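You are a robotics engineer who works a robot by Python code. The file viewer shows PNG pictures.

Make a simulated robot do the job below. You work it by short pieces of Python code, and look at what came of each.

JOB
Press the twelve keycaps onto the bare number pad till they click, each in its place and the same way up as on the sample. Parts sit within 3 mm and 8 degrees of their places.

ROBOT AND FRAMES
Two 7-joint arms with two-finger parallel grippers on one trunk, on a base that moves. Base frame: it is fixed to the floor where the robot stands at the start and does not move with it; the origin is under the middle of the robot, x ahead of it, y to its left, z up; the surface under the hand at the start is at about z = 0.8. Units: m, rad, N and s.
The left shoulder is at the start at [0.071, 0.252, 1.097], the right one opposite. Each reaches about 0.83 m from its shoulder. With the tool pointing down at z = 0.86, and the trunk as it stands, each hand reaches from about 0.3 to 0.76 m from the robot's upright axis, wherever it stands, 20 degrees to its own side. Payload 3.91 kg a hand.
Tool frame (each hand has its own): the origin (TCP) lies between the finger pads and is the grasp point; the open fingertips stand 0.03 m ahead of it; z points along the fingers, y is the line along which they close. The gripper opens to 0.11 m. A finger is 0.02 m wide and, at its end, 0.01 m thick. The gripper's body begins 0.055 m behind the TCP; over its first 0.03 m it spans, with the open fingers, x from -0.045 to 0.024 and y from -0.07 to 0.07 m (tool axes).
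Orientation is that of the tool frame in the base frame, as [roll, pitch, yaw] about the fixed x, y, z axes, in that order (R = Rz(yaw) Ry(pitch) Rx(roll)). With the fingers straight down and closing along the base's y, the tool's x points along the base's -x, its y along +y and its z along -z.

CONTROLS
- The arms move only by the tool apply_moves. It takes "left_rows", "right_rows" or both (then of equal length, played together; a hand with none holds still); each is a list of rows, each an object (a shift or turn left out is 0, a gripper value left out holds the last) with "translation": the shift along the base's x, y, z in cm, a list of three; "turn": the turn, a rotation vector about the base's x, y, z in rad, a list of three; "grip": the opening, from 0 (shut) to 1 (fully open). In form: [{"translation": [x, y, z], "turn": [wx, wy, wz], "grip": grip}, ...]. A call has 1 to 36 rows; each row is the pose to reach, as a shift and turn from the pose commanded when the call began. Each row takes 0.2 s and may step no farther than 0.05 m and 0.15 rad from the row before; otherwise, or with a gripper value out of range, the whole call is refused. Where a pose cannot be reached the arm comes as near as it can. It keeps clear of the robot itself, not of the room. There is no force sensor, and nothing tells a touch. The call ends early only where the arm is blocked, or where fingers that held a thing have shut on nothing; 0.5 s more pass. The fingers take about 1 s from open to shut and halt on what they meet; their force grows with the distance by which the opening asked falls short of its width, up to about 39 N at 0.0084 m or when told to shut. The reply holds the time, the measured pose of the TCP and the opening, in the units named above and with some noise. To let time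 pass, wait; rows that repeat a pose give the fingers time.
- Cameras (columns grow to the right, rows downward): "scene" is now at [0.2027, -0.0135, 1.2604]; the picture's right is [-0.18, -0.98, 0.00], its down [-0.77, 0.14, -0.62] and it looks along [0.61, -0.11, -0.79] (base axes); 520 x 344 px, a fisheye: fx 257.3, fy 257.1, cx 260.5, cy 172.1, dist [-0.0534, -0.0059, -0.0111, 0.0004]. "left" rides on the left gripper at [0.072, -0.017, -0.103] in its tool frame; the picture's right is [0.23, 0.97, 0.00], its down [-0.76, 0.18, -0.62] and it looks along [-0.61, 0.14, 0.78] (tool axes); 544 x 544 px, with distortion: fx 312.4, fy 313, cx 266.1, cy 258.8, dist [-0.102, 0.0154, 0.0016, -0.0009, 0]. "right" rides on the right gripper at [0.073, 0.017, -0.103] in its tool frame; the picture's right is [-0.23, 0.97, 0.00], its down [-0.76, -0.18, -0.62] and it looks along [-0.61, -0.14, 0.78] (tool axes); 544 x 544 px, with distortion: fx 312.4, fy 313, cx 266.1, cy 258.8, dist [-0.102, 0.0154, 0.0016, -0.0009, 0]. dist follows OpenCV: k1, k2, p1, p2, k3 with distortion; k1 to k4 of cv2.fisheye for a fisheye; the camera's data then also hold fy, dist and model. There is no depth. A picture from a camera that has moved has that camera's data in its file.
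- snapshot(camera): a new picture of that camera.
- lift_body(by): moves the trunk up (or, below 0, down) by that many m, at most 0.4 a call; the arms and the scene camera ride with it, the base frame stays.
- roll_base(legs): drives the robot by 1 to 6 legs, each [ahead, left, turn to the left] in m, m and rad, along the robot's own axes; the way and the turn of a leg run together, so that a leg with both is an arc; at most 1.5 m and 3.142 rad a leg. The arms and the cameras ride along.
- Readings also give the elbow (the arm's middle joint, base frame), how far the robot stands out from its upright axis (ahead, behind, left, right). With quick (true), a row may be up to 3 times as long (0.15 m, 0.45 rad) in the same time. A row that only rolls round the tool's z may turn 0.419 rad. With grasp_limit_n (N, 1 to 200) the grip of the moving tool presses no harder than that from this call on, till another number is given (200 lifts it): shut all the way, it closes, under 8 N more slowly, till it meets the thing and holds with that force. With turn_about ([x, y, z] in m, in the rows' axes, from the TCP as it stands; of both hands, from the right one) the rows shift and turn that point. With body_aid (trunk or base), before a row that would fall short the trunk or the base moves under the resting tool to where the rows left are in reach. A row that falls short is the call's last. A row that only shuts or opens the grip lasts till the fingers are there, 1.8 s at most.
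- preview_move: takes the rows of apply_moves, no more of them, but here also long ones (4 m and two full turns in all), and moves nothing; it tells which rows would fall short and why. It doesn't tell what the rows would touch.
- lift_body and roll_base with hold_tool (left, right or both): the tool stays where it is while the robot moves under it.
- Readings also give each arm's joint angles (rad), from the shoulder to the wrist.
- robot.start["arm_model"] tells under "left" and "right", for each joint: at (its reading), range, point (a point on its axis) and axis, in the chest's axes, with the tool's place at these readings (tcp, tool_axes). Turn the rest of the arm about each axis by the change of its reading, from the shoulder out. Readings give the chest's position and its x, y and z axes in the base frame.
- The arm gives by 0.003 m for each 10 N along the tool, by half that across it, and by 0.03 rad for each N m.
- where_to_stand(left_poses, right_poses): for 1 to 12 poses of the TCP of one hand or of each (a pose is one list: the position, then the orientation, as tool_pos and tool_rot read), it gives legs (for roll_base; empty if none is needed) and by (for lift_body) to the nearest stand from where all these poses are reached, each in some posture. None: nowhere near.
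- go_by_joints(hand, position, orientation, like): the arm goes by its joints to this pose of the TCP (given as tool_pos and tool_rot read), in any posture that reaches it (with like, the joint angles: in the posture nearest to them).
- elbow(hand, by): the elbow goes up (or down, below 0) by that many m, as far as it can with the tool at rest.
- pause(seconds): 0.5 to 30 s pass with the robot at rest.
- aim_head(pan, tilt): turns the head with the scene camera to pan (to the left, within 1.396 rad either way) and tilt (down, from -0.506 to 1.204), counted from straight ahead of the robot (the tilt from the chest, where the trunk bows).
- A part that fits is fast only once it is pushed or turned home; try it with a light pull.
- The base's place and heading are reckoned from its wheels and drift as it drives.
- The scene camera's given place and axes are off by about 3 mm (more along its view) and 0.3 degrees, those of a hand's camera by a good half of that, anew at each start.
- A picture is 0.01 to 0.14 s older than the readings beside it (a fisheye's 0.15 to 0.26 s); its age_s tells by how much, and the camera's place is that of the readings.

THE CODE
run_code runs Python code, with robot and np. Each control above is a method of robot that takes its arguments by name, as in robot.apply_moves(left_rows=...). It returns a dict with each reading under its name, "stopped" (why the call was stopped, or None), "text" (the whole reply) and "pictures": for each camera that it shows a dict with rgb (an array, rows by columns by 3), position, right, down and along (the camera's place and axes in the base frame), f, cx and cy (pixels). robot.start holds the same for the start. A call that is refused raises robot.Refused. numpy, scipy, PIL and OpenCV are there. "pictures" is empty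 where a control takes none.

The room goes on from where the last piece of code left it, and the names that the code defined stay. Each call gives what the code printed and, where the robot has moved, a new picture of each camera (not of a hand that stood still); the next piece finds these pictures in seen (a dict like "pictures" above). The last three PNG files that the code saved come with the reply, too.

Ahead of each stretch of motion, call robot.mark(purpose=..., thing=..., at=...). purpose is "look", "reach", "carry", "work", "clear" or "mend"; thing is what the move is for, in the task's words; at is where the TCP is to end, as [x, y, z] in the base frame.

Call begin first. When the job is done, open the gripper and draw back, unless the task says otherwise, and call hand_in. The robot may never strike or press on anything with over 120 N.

Request:
begin()

```text
The code runs in /workdir/runs/start0.
time_s: 0.0
left_tool_pos: [0.4303, 0.0411, 1.0668]
left_tool_rot: [3.141, 0.001, 3.14]
left_gripper_width: 0.11
left_joint angles: [2.271, 0.323, -1.286, 1.794, -1.323, 1.861, -1.611]
left_elbow: [0.3911, 0.3309, 1.1601]
right_tool_pos: [0.3834, -0.319, 1.0955]
right_tool_rot: [3.141, 0.0, 3.141]
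right_gripper_width: 0.11
right_joint angles: [0.316, 2.215, 0.536, 2.103, 2.243, -1.463, 0.742]
right_elbow: [0.1397, -0.5094, 1.2991]
trunk travel left (down, up): [-0.361, 0.153]
robot x, y, heading: [0.001, -0.0009, 0.001]
stands out: [0.482, 0.303, 0.394, 0.59]
chest position: [0.0532, -0.0005, 1.1064]
chest axes: [[0.866, 0.0, -0.5], [0.0, 1.0, 0.0], [0.5, 0.0, 0.866]]
head pan, tilt: [-0.18, 0.904]
at 0 s; pictures: scene, right, left
```

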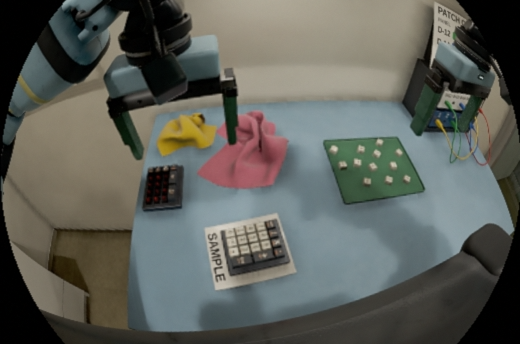

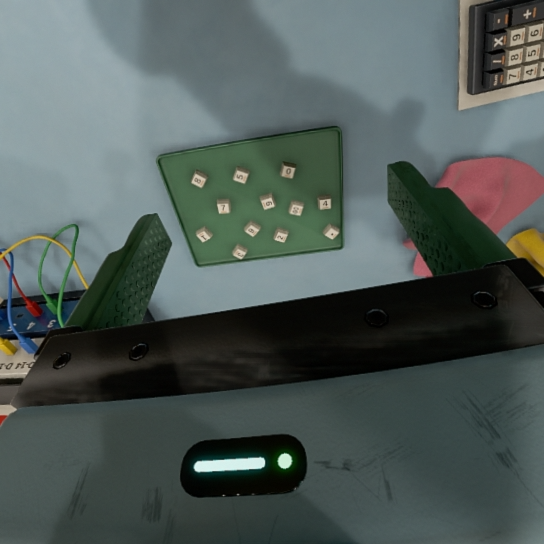

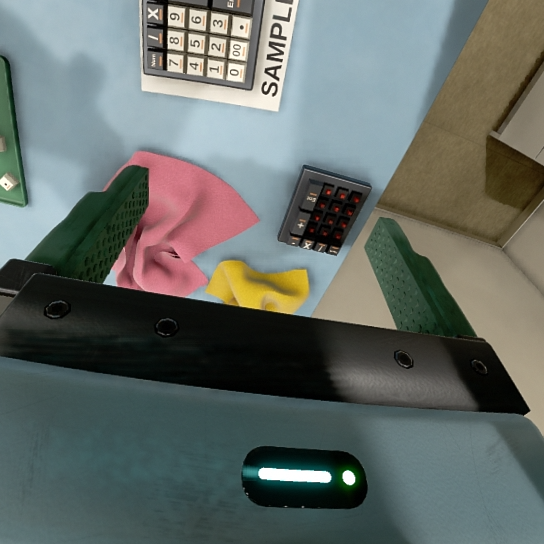

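```python
import cv2, json
from PIL import Image
S=robot.start
print(S.keys())
for k,v in S['pictures'].items():
    print(k,{a:b for a,b in v.items() if a!='rgb'})
print(S['arm_model'])
print(S['text'])
def crop(p,box,sc,name):
    im=Image.fromarray(p['rgb']).crop(box); im=im.resize((im.width*sc,im.height*sc),Image.BICUBIC); im.save(name)
P=S['pictures']
crop(P['scene'],(120,90,450,310),4,'a.png')
crop(P['right'],(150,110,360,280),6,'b.png')
crop(P['left'],(120,0,400,280),4,'c.png')
```

```text
dict_keys(['stopped', 'text', 'time_s', 'left_tool_pos', 'left_tool_rot', 'left_gripper_width', 'left_joint angles', 'left_elbow', 'right_tool_pos', 'right_tool_rot', 'right_gripper_width', 'right_joint angles', 'right_elbow', 'trunk travel left (down, up)', 'robot x, y, heading', 'stands out', 'chest position', 'chest axes', 'head pan, tilt', 'pictures', 'arm_model'])
scene {'position': array([ 0.2027, -0.0135,  1.2604]), 'right': array([-0.1795, -0.9838,  0.    ]), 'down': array([-0.7727,  0.141 , -0.6189]), 'along': array([ 0.6088, -0.1111, -0.7855]), 'f': 257.3, 'cx': 260.5, 'cy': 172.1, 'fy': 257.1, 'dist': array([-0.0534, -0.0059, -0.0111,  0.0004]), 'model': 'fisheye', 'age_s': 0.186}
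right {'position': array([ 0.3114, -0.3035,  1.1971]), 'right': array([ 0.2282,  0.9736, -0.0015]), 'down': array([ 0.7616, -0.1775,  0.6233]), 'along': array([ 0.6067, -0.1433, -0.7819]), 'f': 312.4, 'cx': 266.1, 'cy': 258.8, 'fy': 313.0, 'dist': array([-0.102 ,  0.0154,  0.0016, -0.0009,  0.    ]), 'model': 'radial', 'age_s': 0.029}
left {'position': array([0.3575, 0.0219, 1.1706]), 'right': array([-0.228 ,  0.9736,  0.0014]), 'down': array([0.761 , 0.1773, 0.6241]), 'along': array([ 0.6074,  0.1433, -0.7814]), 'f': 312.4, 'cx': 266.1, 'cy': 258.8, 'fy': 313.0, 'dist': array([-0.102 ,  0.0154,  0.0016, -0.0009,  0.    ]), 'model': 'radial', 'age_s': 0.051}
{'left': {'at': [2.27102, 0.32341, -1.28613, 1.79437, -1.32296, 1.85982, -1.61059], 'range': [[-1.15192, 2.96706], [-0.40143, 2.56563], [-2.56563, 2.56563], [0.03491, 2.51327], [-2.86234, 2.86234], [-2.00713, 2.00713], [-3.00197, 3.00197]], 'point': [[0.02, 0.182, 0.0], [0.02, 0.252, 0.0], [0.0924, 0.2837, 0.061], [0.2629, 0.3305, 0.2157], [0.2736, 0.2395, 0.2624], [0.2507, 0.0395, 0.3179], [0.2782, 0.0395, 0.2703]], 'axis': [[0.0, -1.0, 0.0], [-0.6444, 0.0, 0.7647], [-0.725, -0.3178, -0.611], [0.6867, -0.2664, -0.6764], [0.1099, 0.9578, -0.2656], [0.865, 0.0394, 0.5002], [-0.5006, -0.0001, 0.8657]], 'slides': [False, False, False, False, False, False, False], 'tcp': [0.3458, 0.0395, 0.1534], 'tool_axes': [[-0.8657, 0.0003, -0.5006], [0.0002, 1.0, 0.0003], [0.5006, 0.0001, -0.8657]]}, 'right': {'at': [0.31556, 2.21482, 0.53582, 2.10382, 2.24205, -1.46276, 0.74124], 'range': [[-1.15192, 2.96706], [-0.40143, 2.56563], [-2.56563, 2.56563], [0.03491, 2.51327], [-2.86234, 2.86234], [-2.00713, 2.00713], [-3.00197, 3.00197]], 'point': [[0.02, -0.182, 0.0], [0.02, -0.252, 0.0], [0.0014, -0.3318, 0.057], [-0.0213, -0.5089, 0.2096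], [0.0522, -0.459, 0.2613], [0.1962, -0.319, 0.3185], [0.2238, -0.319, 0.2709]], 'axis': [[0.0, -1.0, 0.0], [-0.9506, 0.0, -0.3103], [-0.1863, -0.7997, 0.5708], [-0.6988, 0.5163, 0.4952], [0.6895, 0.6704, 0.274], [0.5838, -0.7384, 0.3375], [0.5005, 0.0, -0.8657]], 'slides': [False, False, False, False, False, False, False], 'tcp': [0.2913, -0.319, 0.154], 'tool_axes': [[-0.8657, 0.0011, -0.5005], [0.0009, 1.0, 0.0005], [0.5005, 0.0, -0.8657]]}}
time_s: 0.0
left_tool_pos: [0.4303, 0.0411, 1.0668]
left_tool_rot: [3.141, 0.001, 3.14]
left_gripper_width: 0.11
left_joint angles: [2.271, 0.323, -1.286, 1.794, -1.323, 1.861, -1.611]
left_elbow: [0.3911, 0.3309, 1.1601]
right_tool_pos: [0.3834, -0.319, 1.0955]
right_tool_rot: [3.141, 0.0, 3.141]
right_gripper_width: 0.11
right_joint angles: [0.316, 2.215, 0.536, 2.103, 2.243, -1.463, 0.742]
right_elbow: [0.1397, -0.5094, 1.2991]
trunk travel left (down, up): [-0.361, 0.153]
robot x, y, heading: [0.001, -0.0009, 0.001]
stands out: [0.482, 0.303, 0.394, 0.59]
chest position: [0.0532, -0.0005, 1.1064]
chest axes: [[0.866, 0.0, -0.5], [0.0, 1.0, 0.0], [0.5, 0.0, 0.866]]
head pan, tilt: [-0.18, 0.904]
at 0 s; pictures: a.png, b.png, c.png
```

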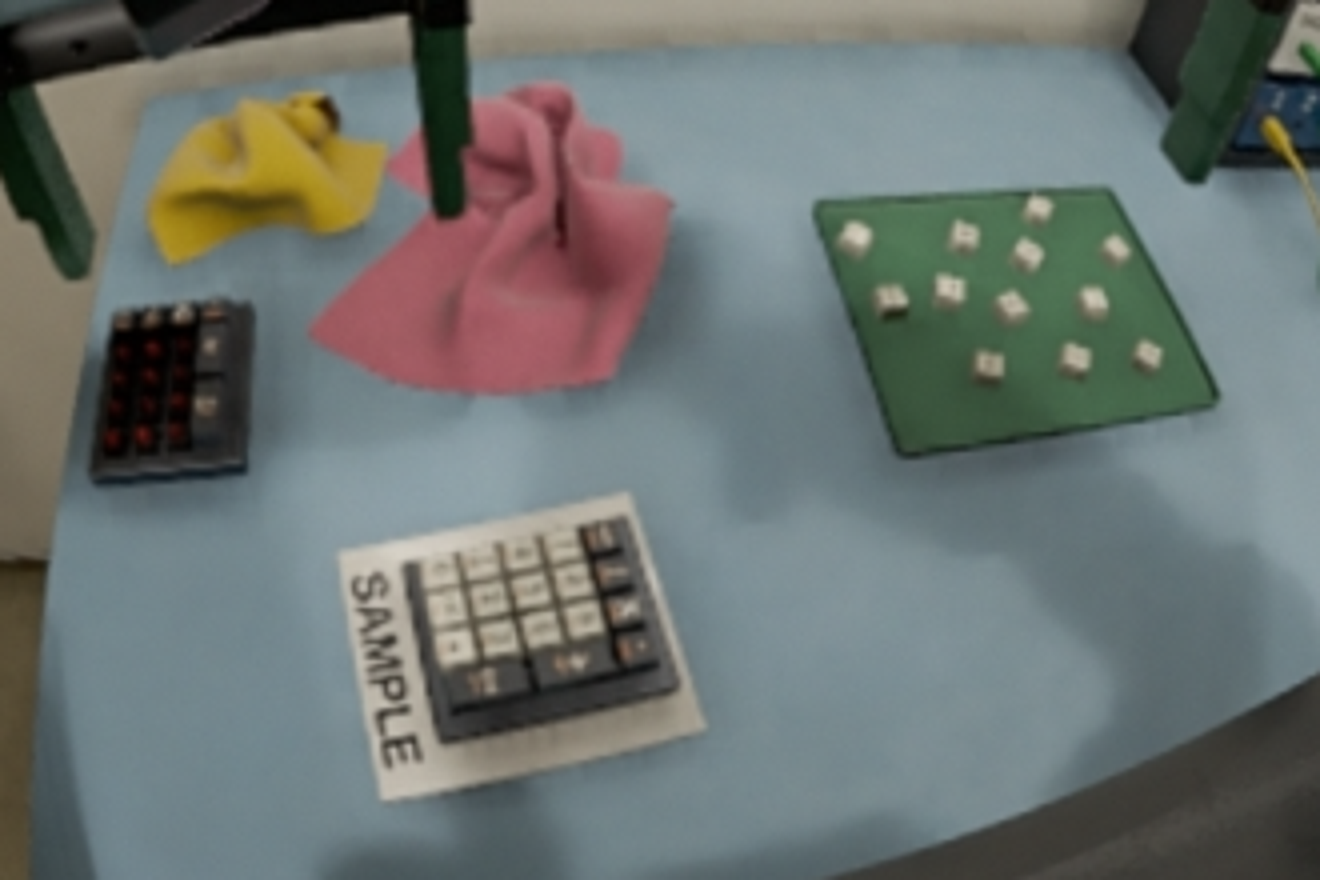

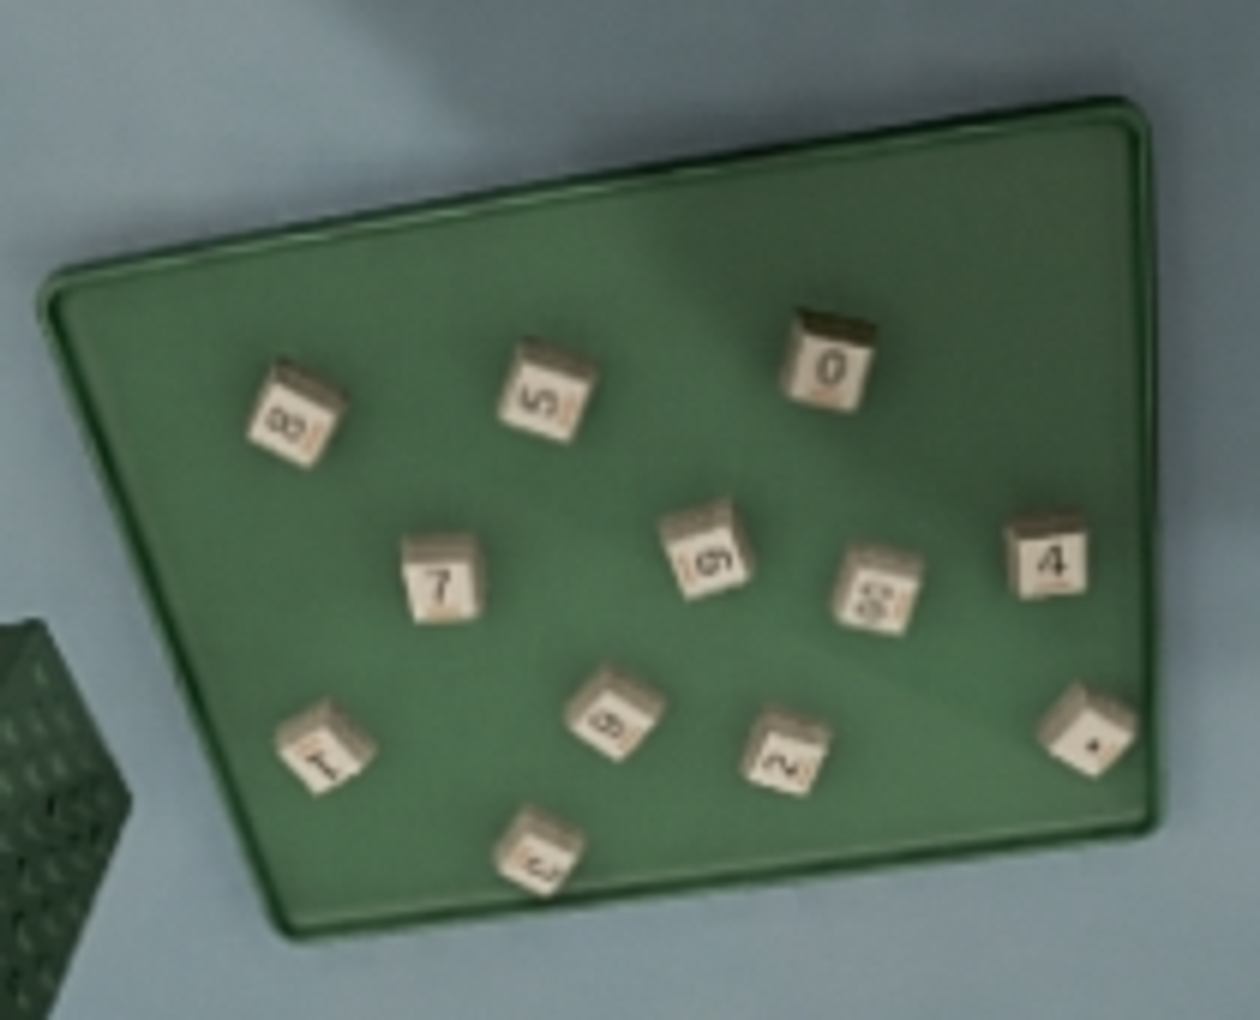

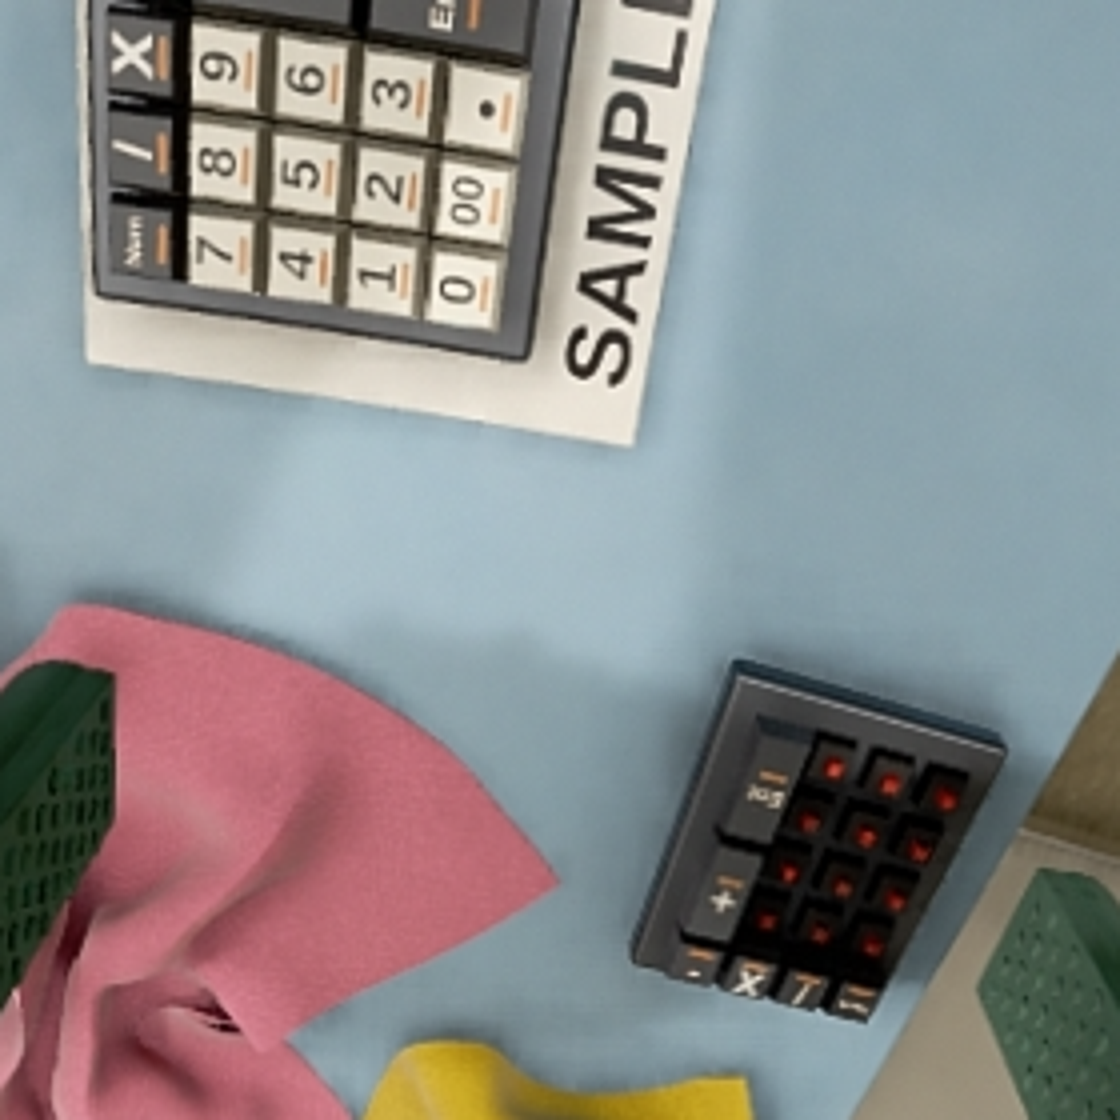

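```python
from scipy.spatial.transform import Rotation as Rot
from scipy.optimize import least_squares
def camR(p):
    M=np.array([p['right'],p['down'],p['along']],float)
    U,_,Vt=np.linalg.svd(M); return U@Vt
def Kof(p): return np.array([[p['f'],0,p['cx']],[0,p['fy'],p['cy']],[0,0,1.]])
def proj(p,X):
    X=np.asarray(X,float); sh=X.shape[:-1]; Xc=(X.reshape(-1,3)-p['position'])@camR(p).T
    x=Xc[:,0]/Xc[:,2]; y=Xc[:,1]/Xc[:,2]; d=p['dist']
    if p['model']=='fisheye':
        r=np.hypot(x,y)+1e-12; th=np.arctan2(r*Xc[:,2],Xc[:,2]) if False else np.arctan2(np.hypot(Xc[:,0],Xc[:,1]),Xc[:,2])
        td=th*(1+d[0]*th**2+d[1]*th**4+d[2]*th**6+d[3]*th**8); rr=np.hypot(Xc[:,0],Xc[:,1])+1e-12
        u=Xc[:,0]/rr*td; v=Xc[:,1]/rr*td
    else:
        r2=x*x+y*y; k=1+d[0]*r2+d[1]*r2**2+d[4]*r2**3
        u=x*k+2*d[2]*x*y+d[3]*(r2+2*x*x); v=y*k+d[2]*(r2+2*y*y)+2*d[3]*x*y
        bad=(Xc[:,2]<=0)|(r2>3.5); u[bad]=-99; v[bad]=-99
    return np.stack([p['f']*u+p['cx'],p['fy']*v+p['cy']],-1).reshape(sh+(2,))
def ray(p,uv):
    uv=np.asarray(uv,float).reshape(-1,1,2)
    if p['model']=='fisheye': n=cv2.fisheye.undistortPoints(uv,Kof(p),np.array(p['dist']))
    else: n=cv2.undistortPointsIter(uv,Kof(p),np.array(p['dist']),None,None,(3,50,1e-10))
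    n=n.reshape(-1,2); d=np.c_[n,np.ones(len(n))]@camR(p)
    return d/np.linalg.norm(d,axis=1,keepdims=True)
def onz(p,uv,z):
    d=ray(p,uv); t=(z-p['position'][2])/d[:,2]; return p['position']+d*t[:,None]
def tri(obs):
    A=np.zeros((3,3)); b=np.zeros(3)
    for p,uv in obs:
        d=ray(p,uv)[0]; M=np.eye(3)-np.outer(d,d); A+=M; b+=M@p['position']
    X=np.linalg.solve(A,b); return X,[np.round(proj(p,X)-uv,1) for p,uv in obs]
def top(p,c,half,z,res=0.00025,rgb=None):
    # top view: up=+x, left=+y
    n=int(round(2*half/res)); a=(np.arange(n)-(n-1)/2)*res
    X=np.stack([c[0]-a[:,None]+0*a[None,:], c[1]-a[None,:]+0*a[:,None], np.full((n,n),z)],-1)
    uv=proj(p,X).astype(np.float32)
    return cv2.remap(p['rgb'] if rgb is None else rgb,uv[...,0],uv[...,1],cv2.INTER_CUBIC)
def snap(cam,n=4):
    L=[robot.snapshot(camera=cam) for _ in range(n)]
    ps=[l['pictures'][cam] for l in L]
    q=dict(ps[-1]); q['rgb']=np.clip(np.mean([p['rgb'] for p in ps],0)+.5,0,255).astype(np.uint8)
    for k in ['position','right','down','along']: q[k]=np.mean([p[k] for p in ps],0)
    q['L']=L
    return q
s0=snap('scene',8); r0=snap('right',8); l0=snap('left',8)
print(s0['L'][0]['text']); print(r0['L'][0].keys())
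print([l['pictures']['right']['position'] for l in r0['L']])
caps_r={'8':(288,428),'5':(543,405),'0':(828,374),'7':(441,592),'9':(707,563),'00':(877,603),'4':(1052,566),'1':(320,762),'6':(612,725),'2':(783,767),'.':(1088,744),'3':(537,867)}
caps_s={'8':(1150,352),'5':(1077,356),'0':(990,362),'7':(1095,298),'9':(1013,303),'00':(950,286),'4':(890,295),'1':(1117,245),'6':(1028,251),'2':(964,232),'.':(855,235),'3':(1040,206)}
for k in caps_r:
    a=(np.array(caps_r[k])+.5)/6-.5+[150,110]; b=(np.array(caps_s[k])+.5)/4-.5+[120,90]
    X,e=tri([(r0,a),(s0,b)]); print(k,X.round(4),e)
for a,b in [((944,799),(112,437)),((833,768),(178,434)),((872,942),(124,351)),((767,918),(185,347)),((463,290),(441,568)),((221,252),(563,545)),((636,445),(338,552)),((88,362),(629,492))]:
    a=(np.array(a)+.5)/4-.5+[120,0]; b=(np.array(b)+.5)/4-.5+[120,90]
    X,e=tri([(l0,a),(s0,b)]); print(X.round(4),e)
```

```text
taken
dict_keys(['stopped', 'text', 'taken', 'pictures'])
[array([ 0.3114, -0.3035,  1.1971]), array([ 0.3114, -0.3035,  1.1971]), array([ 0.3114, -0.3035,  1.1971]), array([ 0.3114, -0.3035,  1.1971]), array([ 0.3114, -0.3035,  1.1971]), array([ 0.3114, -0.3035,  1.1971]), array([ 0.3114, -0.3035,  1.1971]), array([ 0.3114, -0.3035,  1.1971])]
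8 [ 0.4609 -0.4301  0.8179] [array([1. , 1.5]), array([0.5, 0.8])]
5 [ 0.4698 -0.3748  0.816 ] [array([1. , 1.7]), array([0.5, 0.9])]
0 [ 0.4768 -0.3131  0.8164] [array([0.9, 1.8]), array([0.5, 1. ])]
7 [ 0.5077 -0.4101  0.8182] [array([0.8, 1.6]), array([0.4, 0.8])]
9 [ 0.5157 -0.349   0.8161] [array([0.8, 1.6]), array([0.4, 0.9])]
00 [ 0.5361 -0.3128  0.8146] [array([0.8, 1.9]), array([0.5, 1.1])]
4 [ 0.5363 -0.2714  0.8137] [array([0.9, 2.1]), array([0.5, 1.2])]
1 [ 0.5467 -0.4539  0.8182] [array([0.9, 1.7]), array([0.5, 1. ])]
6 [ 0.5546 -0.3818  0.815 ] [array([0.8, 1.7]), array([0.4, 1. ])]
2 [ 0.5783 -0.3438  0.8128] [array([0.8, 1.9]), array([0.4, 1.1])]
. [ 0.5888 -0.2685  0.8115] [array([0.6, 1.6]), array([0.3, 1. ])]
3 [ 0.5914 -0.4118  0.8158] [array([0.6, 1.4]), array([0.3, 0.8])]
[0.5063 0.1718 0.8316] [array([1.7, 0.7]), array([1. , 0.1])]
[0.5065 0.1357 0.8267] [array([1.1, 0.3]), array([ 0.6, -0. ])]
[0.5547 0.1646 0.8425] [array([1.6, 0.7]), array([0.9, 0.1])]
[0.5584 0.131  0.8342] [array([1.3, 0.3]), array([ 0.8, -0. ])]
[0.4007 0.0045 0.848 ] [array([ 1. , -0.1]), array([ 0.5, -0.2])]
[ 0.4042 -0.0511  0.8459] [array([ 1.4, -0.3]), array([ 0.6, -0.4])]
[0.4323 0.0549 0.8154] [array([1., 0.]), array([ 0.5, -0.2])]
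[ 0.4417 -0.0908  0.8159] [array([ 1. , -0.3]), array([ 0.4, -0.4])]
at 0 s; pictures: none, as the robot has not moved
```

```python
crop(r0,(440,0,544,120),9,'a.png')
crop(l0,(130,0,310,120),7,'b.png')
crop(l0,(265,150,385,270),9,'c.png')
```

```text
at 0 s; pictures: a.png, b.png, c.png
```

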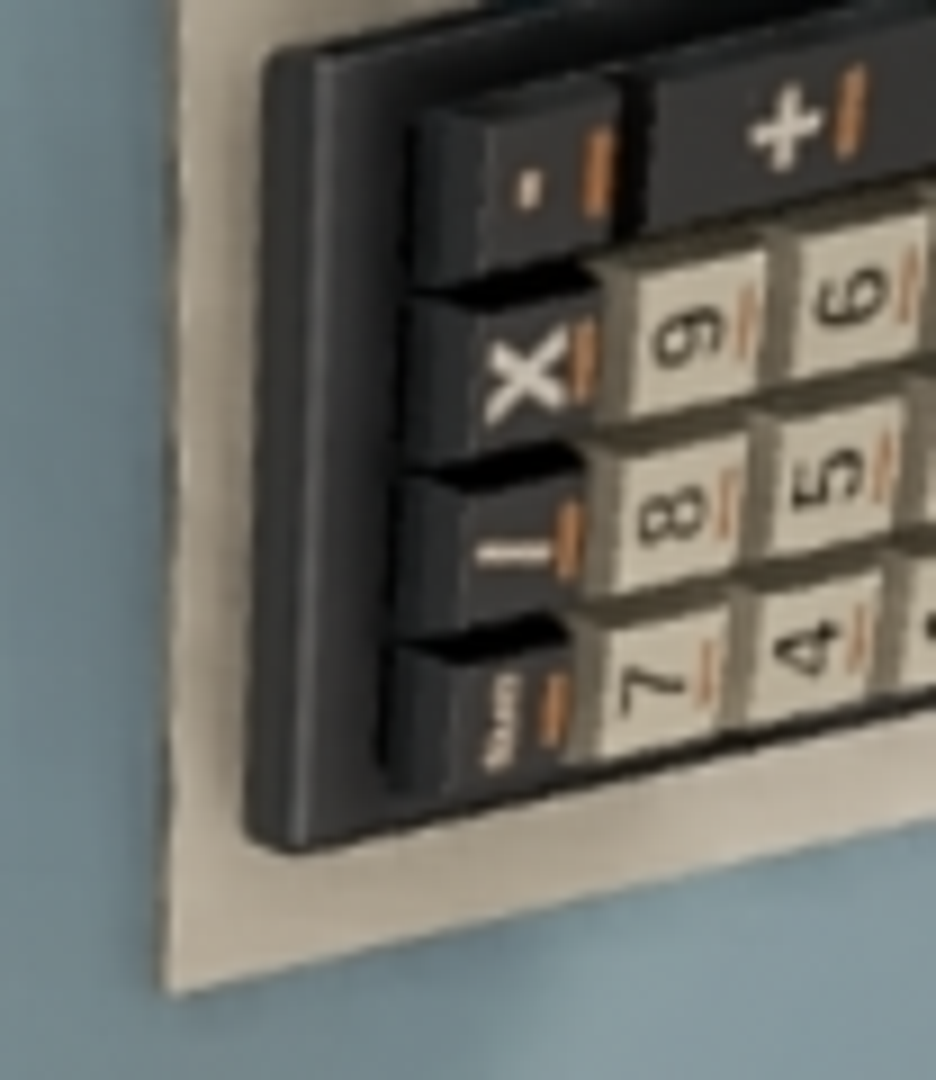

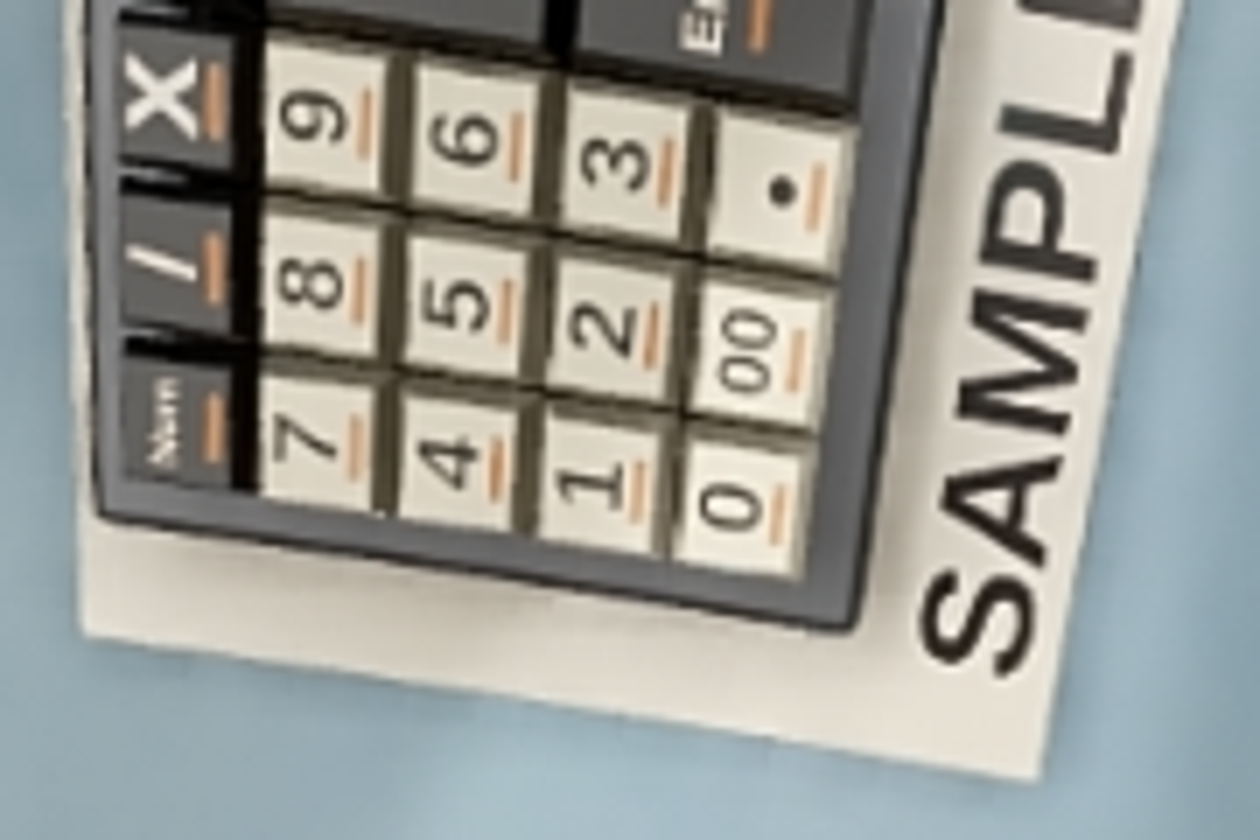

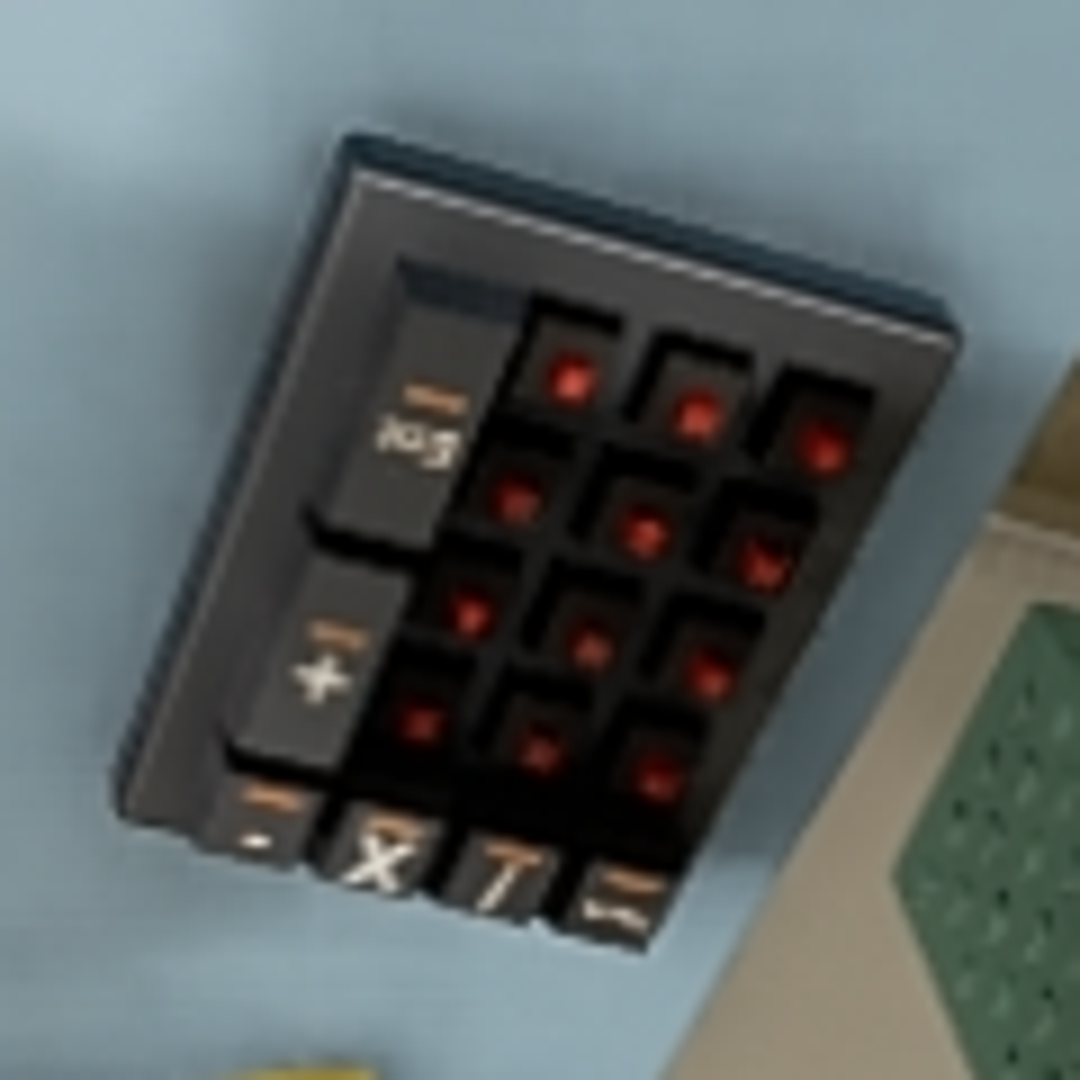

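```python
pr={'paper':((170,995),(84,633)),'Xbar':((584,362),(213,102)),'/bar':((570,540),(213,270)),'Nbar':((554,710),(213,428)),'9bar':((746,322),(365,124)),'8bar':((726,503),(358,291)),'7bar':((705,672),(353,447)),'6bar':((906,284),(516,148)),'5bar':((881,466),(505,312)),'4bar':((857,637),(496,470)),'case corner':((300,845),(105,515))}
for k,(a,b) in pr.items():
    a=(np.array(a)+.5)/9-.5+[440,0]; b=(np.array(b)+.5)/7-.5+[130,0]
    X,e=tri([(r0,a),(l0,b)]); print(k,X.round(4),e)
Image.fromarray(top(s0,(0.5,-0.15),0.45,0.81,0.001)).save('a.png')
Image.fromarray(top(r0,(0.53,-0.365),0.14,0.815,0.00025)).save('b.png')
Image.fromarray(top(l0,(0.54,0.145),0.08,0.835,0.0002)).save('c.png')
```

```text
paper [ 0.4432 -0.0945  0.8072] [array([-0.1,  0.9]), array([ 0.2, -1. ])]
Xbar [ 0.3679 -0.0698  0.8408] [array([-0.2,  1. ]), array([ 0.2, -1.1])]
/bar [ 0.3868 -0.0685  0.8407] [array([-0.2,  1. ]), array([ 0.2, -1.1])]
Nbar [ 0.4057 -0.0673  0.8405] [array([-0.1,  1. ]), array([ 0.2, -1.1])]
9bar [ 0.3666 -0.0508  0.8405] [array([-0.2,  1. ]), array([ 0.3, -1.1])]
8bar [ 0.3856 -0.0497  0.8407] [array([-0.2,  1.1]), array([ 0.3, -1.2])]
7bar [ 0.4043 -0.0487  0.8404] [array([-0.2,  1.1]), array([ 0.3, -1.2])]
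6bar [ 0.3655 -0.0319  0.8401] [array([-0.3,  1. ]), array([ 0.3, -1.1])]
5bar [ 0.3843 -0.0308  0.8402] [array([-0.2,  1. ]), array([ 0.3, -1.1])]
4bar [ 0.4032 -0.0296  0.8401] [array([-0.2,  1.1]), array([ 0.3, -1.2])]
case corner [ 0.4223 -0.087   0.8222] [array([-0.1,  1.4]), array([ 0.3, -1.5])]
at 0 s; pictures: a.png, b.png, c.png
```

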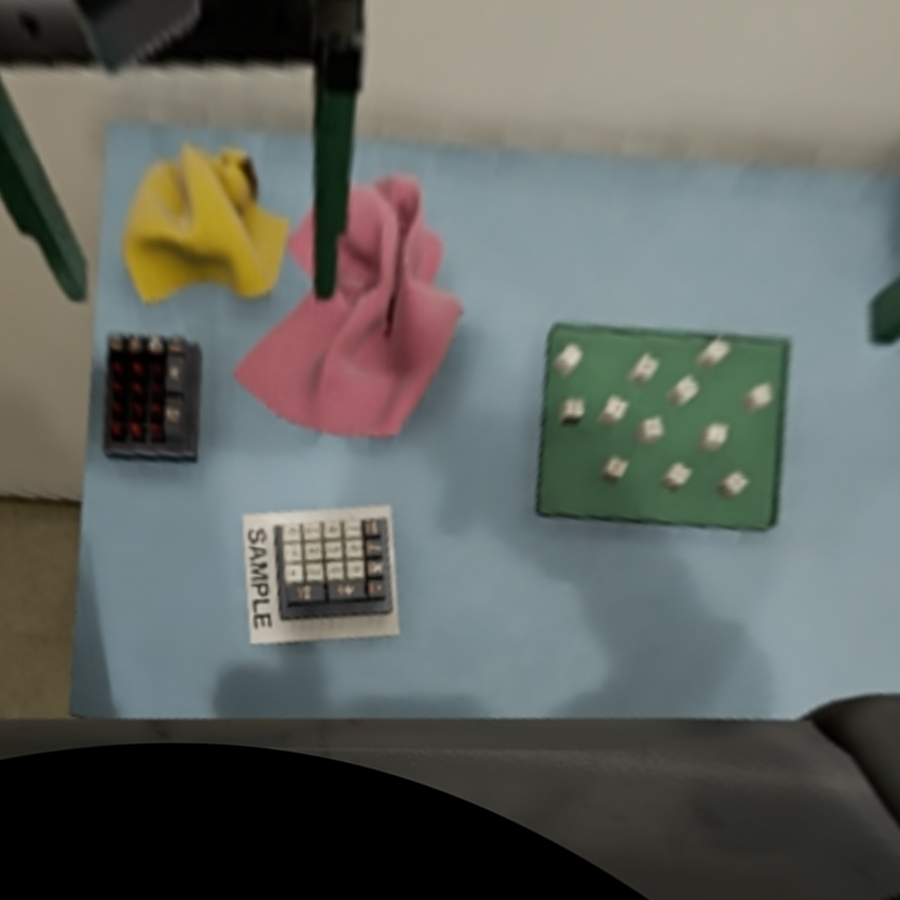

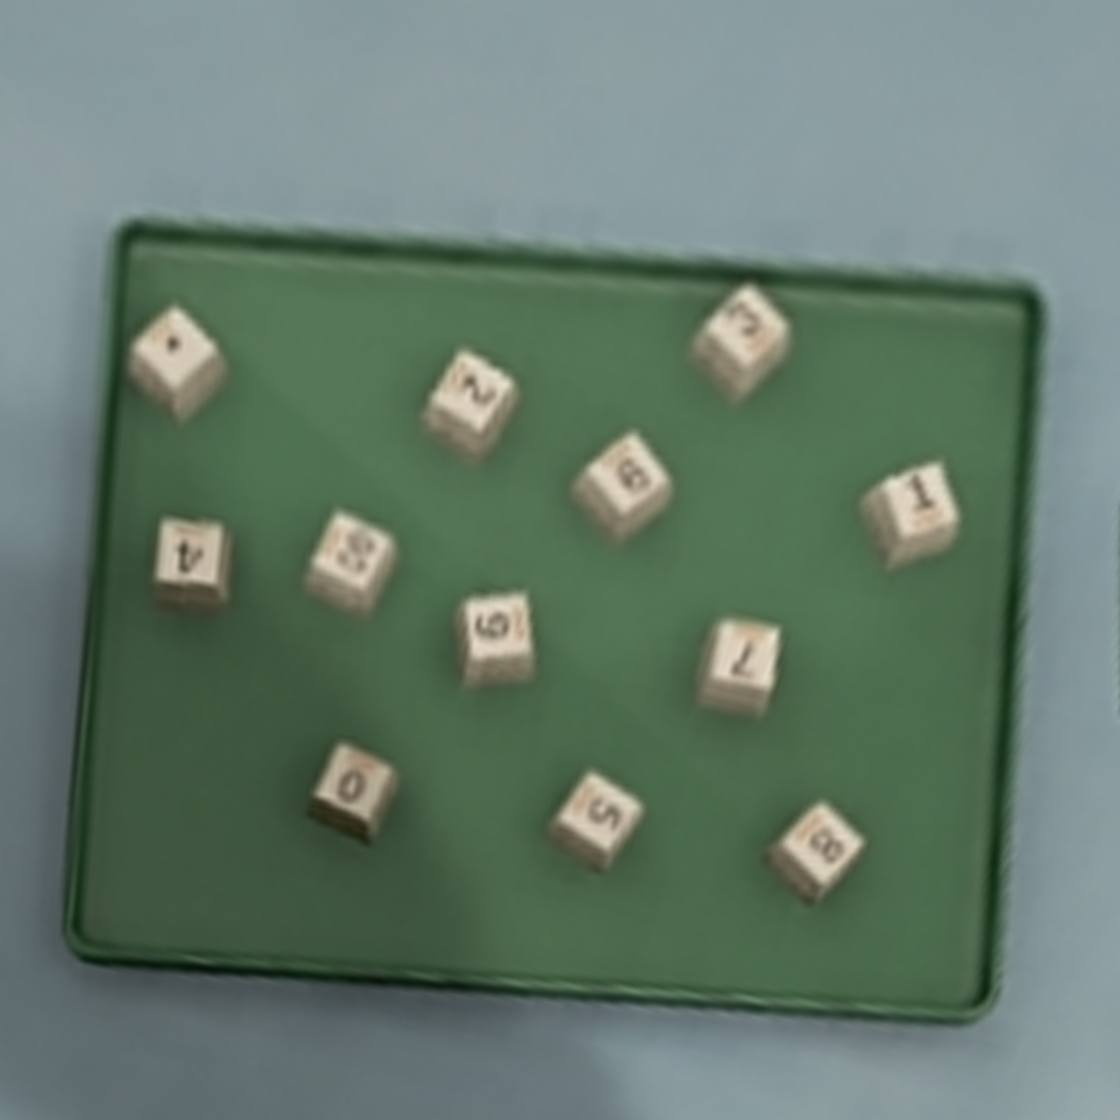

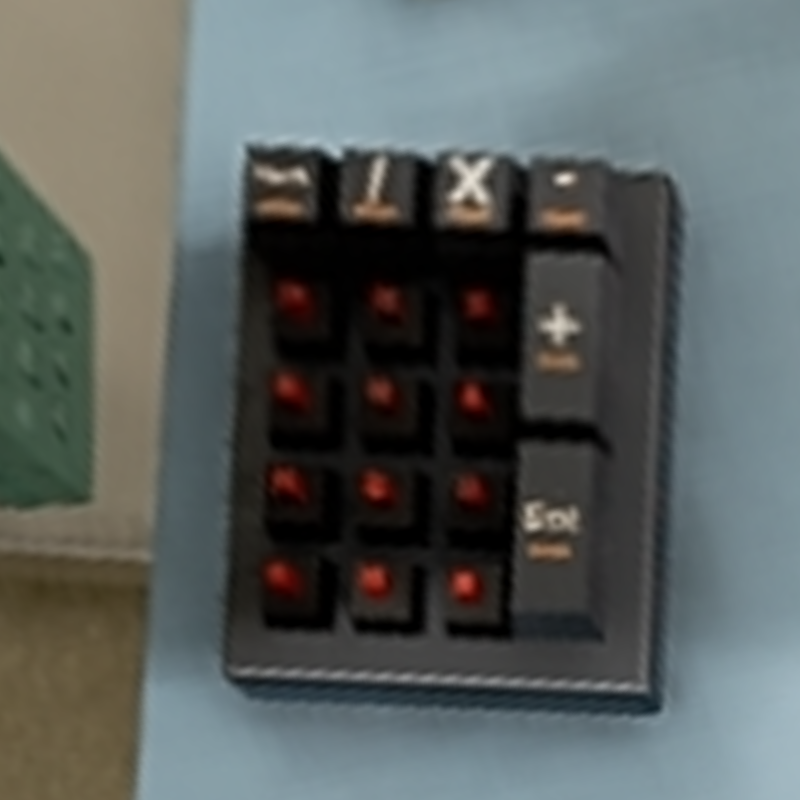

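```python
def cropg(p,box,sc,name,g=0.6):
    a=(255*(p['rgb']/255.)**g).astype(np.uint8)
    im=Image.fromarray(a).crop(box); im=im.resize((im.width*sc,im.height*sc),Image.BICUBIC); im.save(name)
cropg(r0,(60,200,190,340),8,'a.png'); cropg(r0,(375,150,515,290),8,'b.png')
def Rtool(rot): return Rot.from_euler('xyz',rot).as_matrix()
R=Rtool(S['right_tool_rot']); t=np.array(S['right_tool_pos'])
for y in (-.055,.055):
    for x in (-.01,.01):
        for yy in (y,y*65/55): print(x,yy,proj(r0,t+R@[x,yy,.03]).round(1))
def rotpsi(psi): return [np.pi,0,np.pi+np.radians(psi)]
print(robot.where_to_stand(right_poses=[[.56,.17,.87]+rotpsi(0),[.56,.17,.92]+rotpsi(88),[.59,-.41,.84]+rotpsi(50),[.55,-.455,.84]+rotpsi(25),[.46,-.43,.84]+rotpsi(-128)])['text'])
```

```text
-0.01 -0.055 [171.5 245.3]
-0.01 -0.065 [154.3 248.8]
0.01 -0.055 [155.2 213.1]
0.01 -0.065 [137.  217.3]
-0.01 0.055 [385.6 203.5]
-0.01 0.065 [406.3 199.6]
0.01 0.055 [385.2 164.5]
0.01 0.065 [407.6 160.2]
legs: [[0.0, 0.0, 0.524]]
by: 0.0
at 0 s; pictures: scene, a.png, b.png
```

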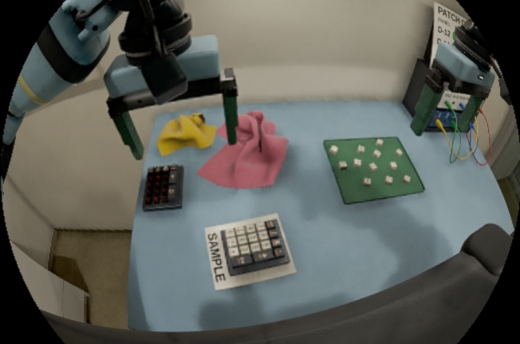

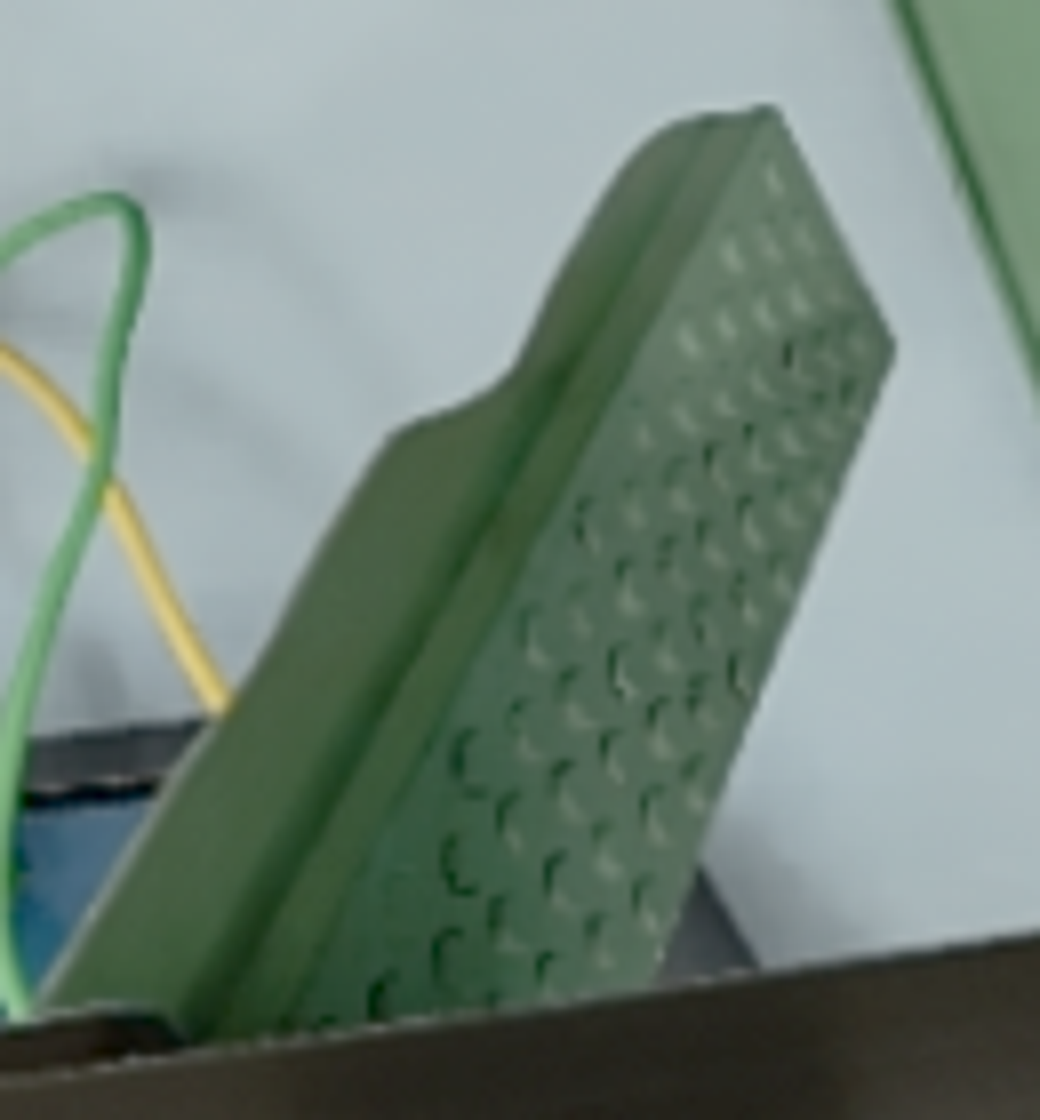

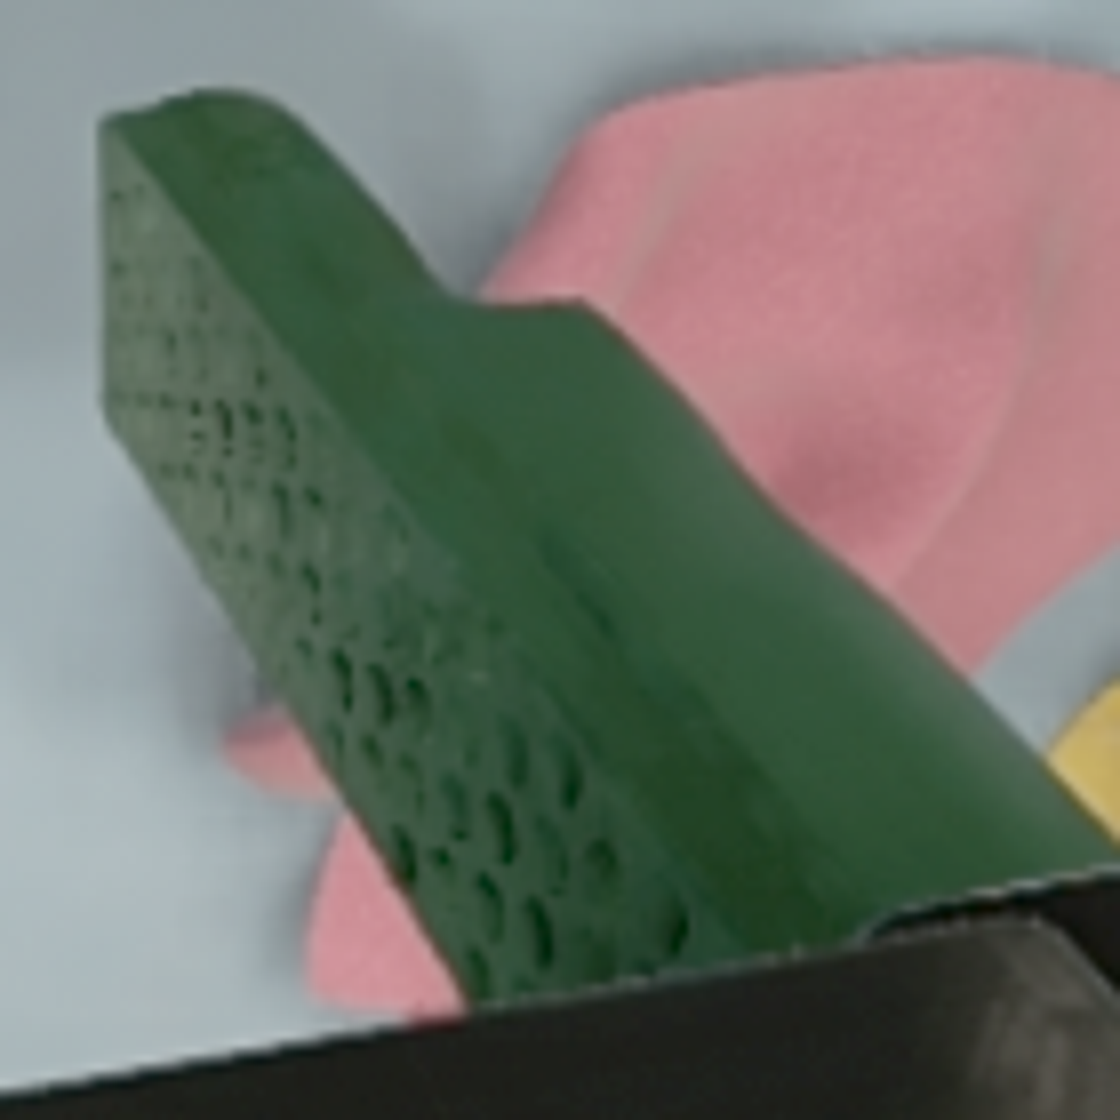

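```python
cropg(s0,(0,170,200,344),5,'a.png'); cropg(l0,(360,0,544,340),3,'b.png')
print('floor pts',onz(s0,[(90,322),(88,292),(50,230),(130,230),(50,270)],0).round(2))
print(onz(l0,[(490,133),(544,168),(505,245),(378,207),(544,70)],0).round(2))
for a,b in [((490,133),(88,294)),((505,245),(55,230))]: print(tri([(l0,a),(s0,b)]))
AM=S['arm_model']
def fk(hand,q,chest_p,chest_ax):
    m=AM[hand]; Rr=np.eye(3); tt=np.zeros(3); pts=[]
    for i in range(7):
        a=np.array(m['axis'][i]); a=a/np.linalg.norm(a); p=np.array(m['point'][i])
        pts.append(Rr@p+tt)
        Ri=Rot.from_rotvec(a*(q[i]-m['at'][i])).as_matrix()
        tt=tt+Rr@(p-Ri@p); Rr=Rr@Ri
    C=np.array(chest_ax).T
    return chest_p+C@(Rr@m['tcp']+tt), C@Rr@np.array(m['tool_axes']).T, [chest_p+C@p for p in pts]
cp=np.array(S['chest position']); ca=np.array(S['chest axes'])
print(fk('right',S['right_joint angles'],cp,ca)[:2])
def Rpsi(psi): return Rtool(rotpsi(psi))
def ik(pos,psi,q0,cp,ca):
    def f(q):
        p,R,_=fk('right',q,cp,ca)
        return np.r_[(p-pos)*10,Rot.from_matrix(R@Rpsi(psi).T).as_rotvec(),0.01*(q-q0)[:6]]
    r=least_squares(f,q0); return r.x, np.abs(r.fun[:6]).max()
for dy,h in [(0.11,0),(0,0.35),(0.07,0.2)]:
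    Rz=Rot.from_euler('z',h).as_matrix(); cp2=Rz@cp+[0,dy,0]; ca2=(Rz@ca.T).T
    q=np.array(S['right_joint angles']); print(dy,h)
    for pos in [(.46,-.43,.845),(.59,-.41,.845),(.53,-.1,.92),(.56,.166,.87),(.505,.13,.87)]:
        q,e=ik(np.array(pos),0,q,cp2,ca2); print('  ',pos,q.round(2),round(e,4))
```

```text
floor pts [[0.29 0.95 0.  ]
 [0.49 0.95 0.  ]
 [0.93 1.41 0.  ]
 [0.89 0.65 0.  ]
 [0.61 1.35 0.  ]]
[[0.47 0.93 0.  ]
 [0.52 1.27 0.  ]
 [0.91 1.37 0.  ]
 [0.88 0.64 0.  ]
 [0.21 1.   0.  ]]
(array([0.46639139, 0.91904302, 0.03120975]), [array([1.7, 0.9]), array([1. , 0.4])])
(array([0.829586  , 1.16499239, 0.17091403]), [array([-0.4, -0.6]), array([-0.3, -0.3])])
(array([ 0.3825296 , -0.31944894,  1.094465  ]), array([[-9.99943656e-01,  2.38616659e-03,  7.76488378e-04],
       [ 2.45727421e-03,  9.99997466e-01,  6.75027793e-04],
       [-7.74827936e-04,  6.59285693e-04, -9.99945841e-01]]))
0.11 0
   (0.46, -0.43, 0.845) [-0.22  2.    0.24  1.61  1.91 -1.03  0.15] 0.0
   (0.59, -0.41, 0.845) [-0.69  2.36  0.53  1.02  2.26 -1.1  -0.07] 0.0002
   (0.53, -0.1, 0.92) [-0.43  2.63  0.72  1.73  2.09 -1.05  0.84] 0.0001
   (0.56, 0.166, 0.87) [-0.76  3.31  0.91  1.08  2.21 -1.14  1.01] 0.0001
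   (0.505, 0.13, 0.87) [-0.64  3.17  0.91  1.48  2.13 -1.01  1.2 ] 0.0001
0 0.35
   (0.46, -0.43, 0.845) [ 0.48  2.22 -0.81  2.06  2.02 -0.61  0.33] 0.0002
   (0.59, -0.41, 0.845) [-0.01  2.16 -0.26  1.63  2.24 -0.8   0.22] 0.0002
   (0.53, -0.1, 0.92) [-0.12  2.66  0.3   2.01  2.26 -0.77  1.03] 0.0
   (0.56, 0.166, 0.87) [-0.61  3.22  0.63  1.23  2.48 -0.97  1.13] 0.0001
   (0.505, 0.13, 0.87) [-0.48  3.15  0.63  1.58  2.4  -0.81  1.29] 0.0
0.07 0.2
   (0.46, -0.43, 0.845) [ 0.38  2.06 -0.54  1.84  1.99 -0.83  0.2 ] 0.0002
   (0.59, -0.41, 0.845) [-0.3   2.22  0.02  1.36  2.35 -0.9   0.01] 0.0002
   (0.53, -0.1, 0.92) [-0.19  2.63  0.37  1.92  2.24 -0.83  0.88] 0.0001
   (0.56, 0.166, 0.87) [-0.61  3.22  0.69  1.27  2.42 -0.97  1.06] 0.0001
   (0.505, 0.13, 0.87) [-0.48  3.14  0.68  1.62  2.33 -0.82  1.23] 0.0001
at 0 s; pictures: a.png, b.png
```

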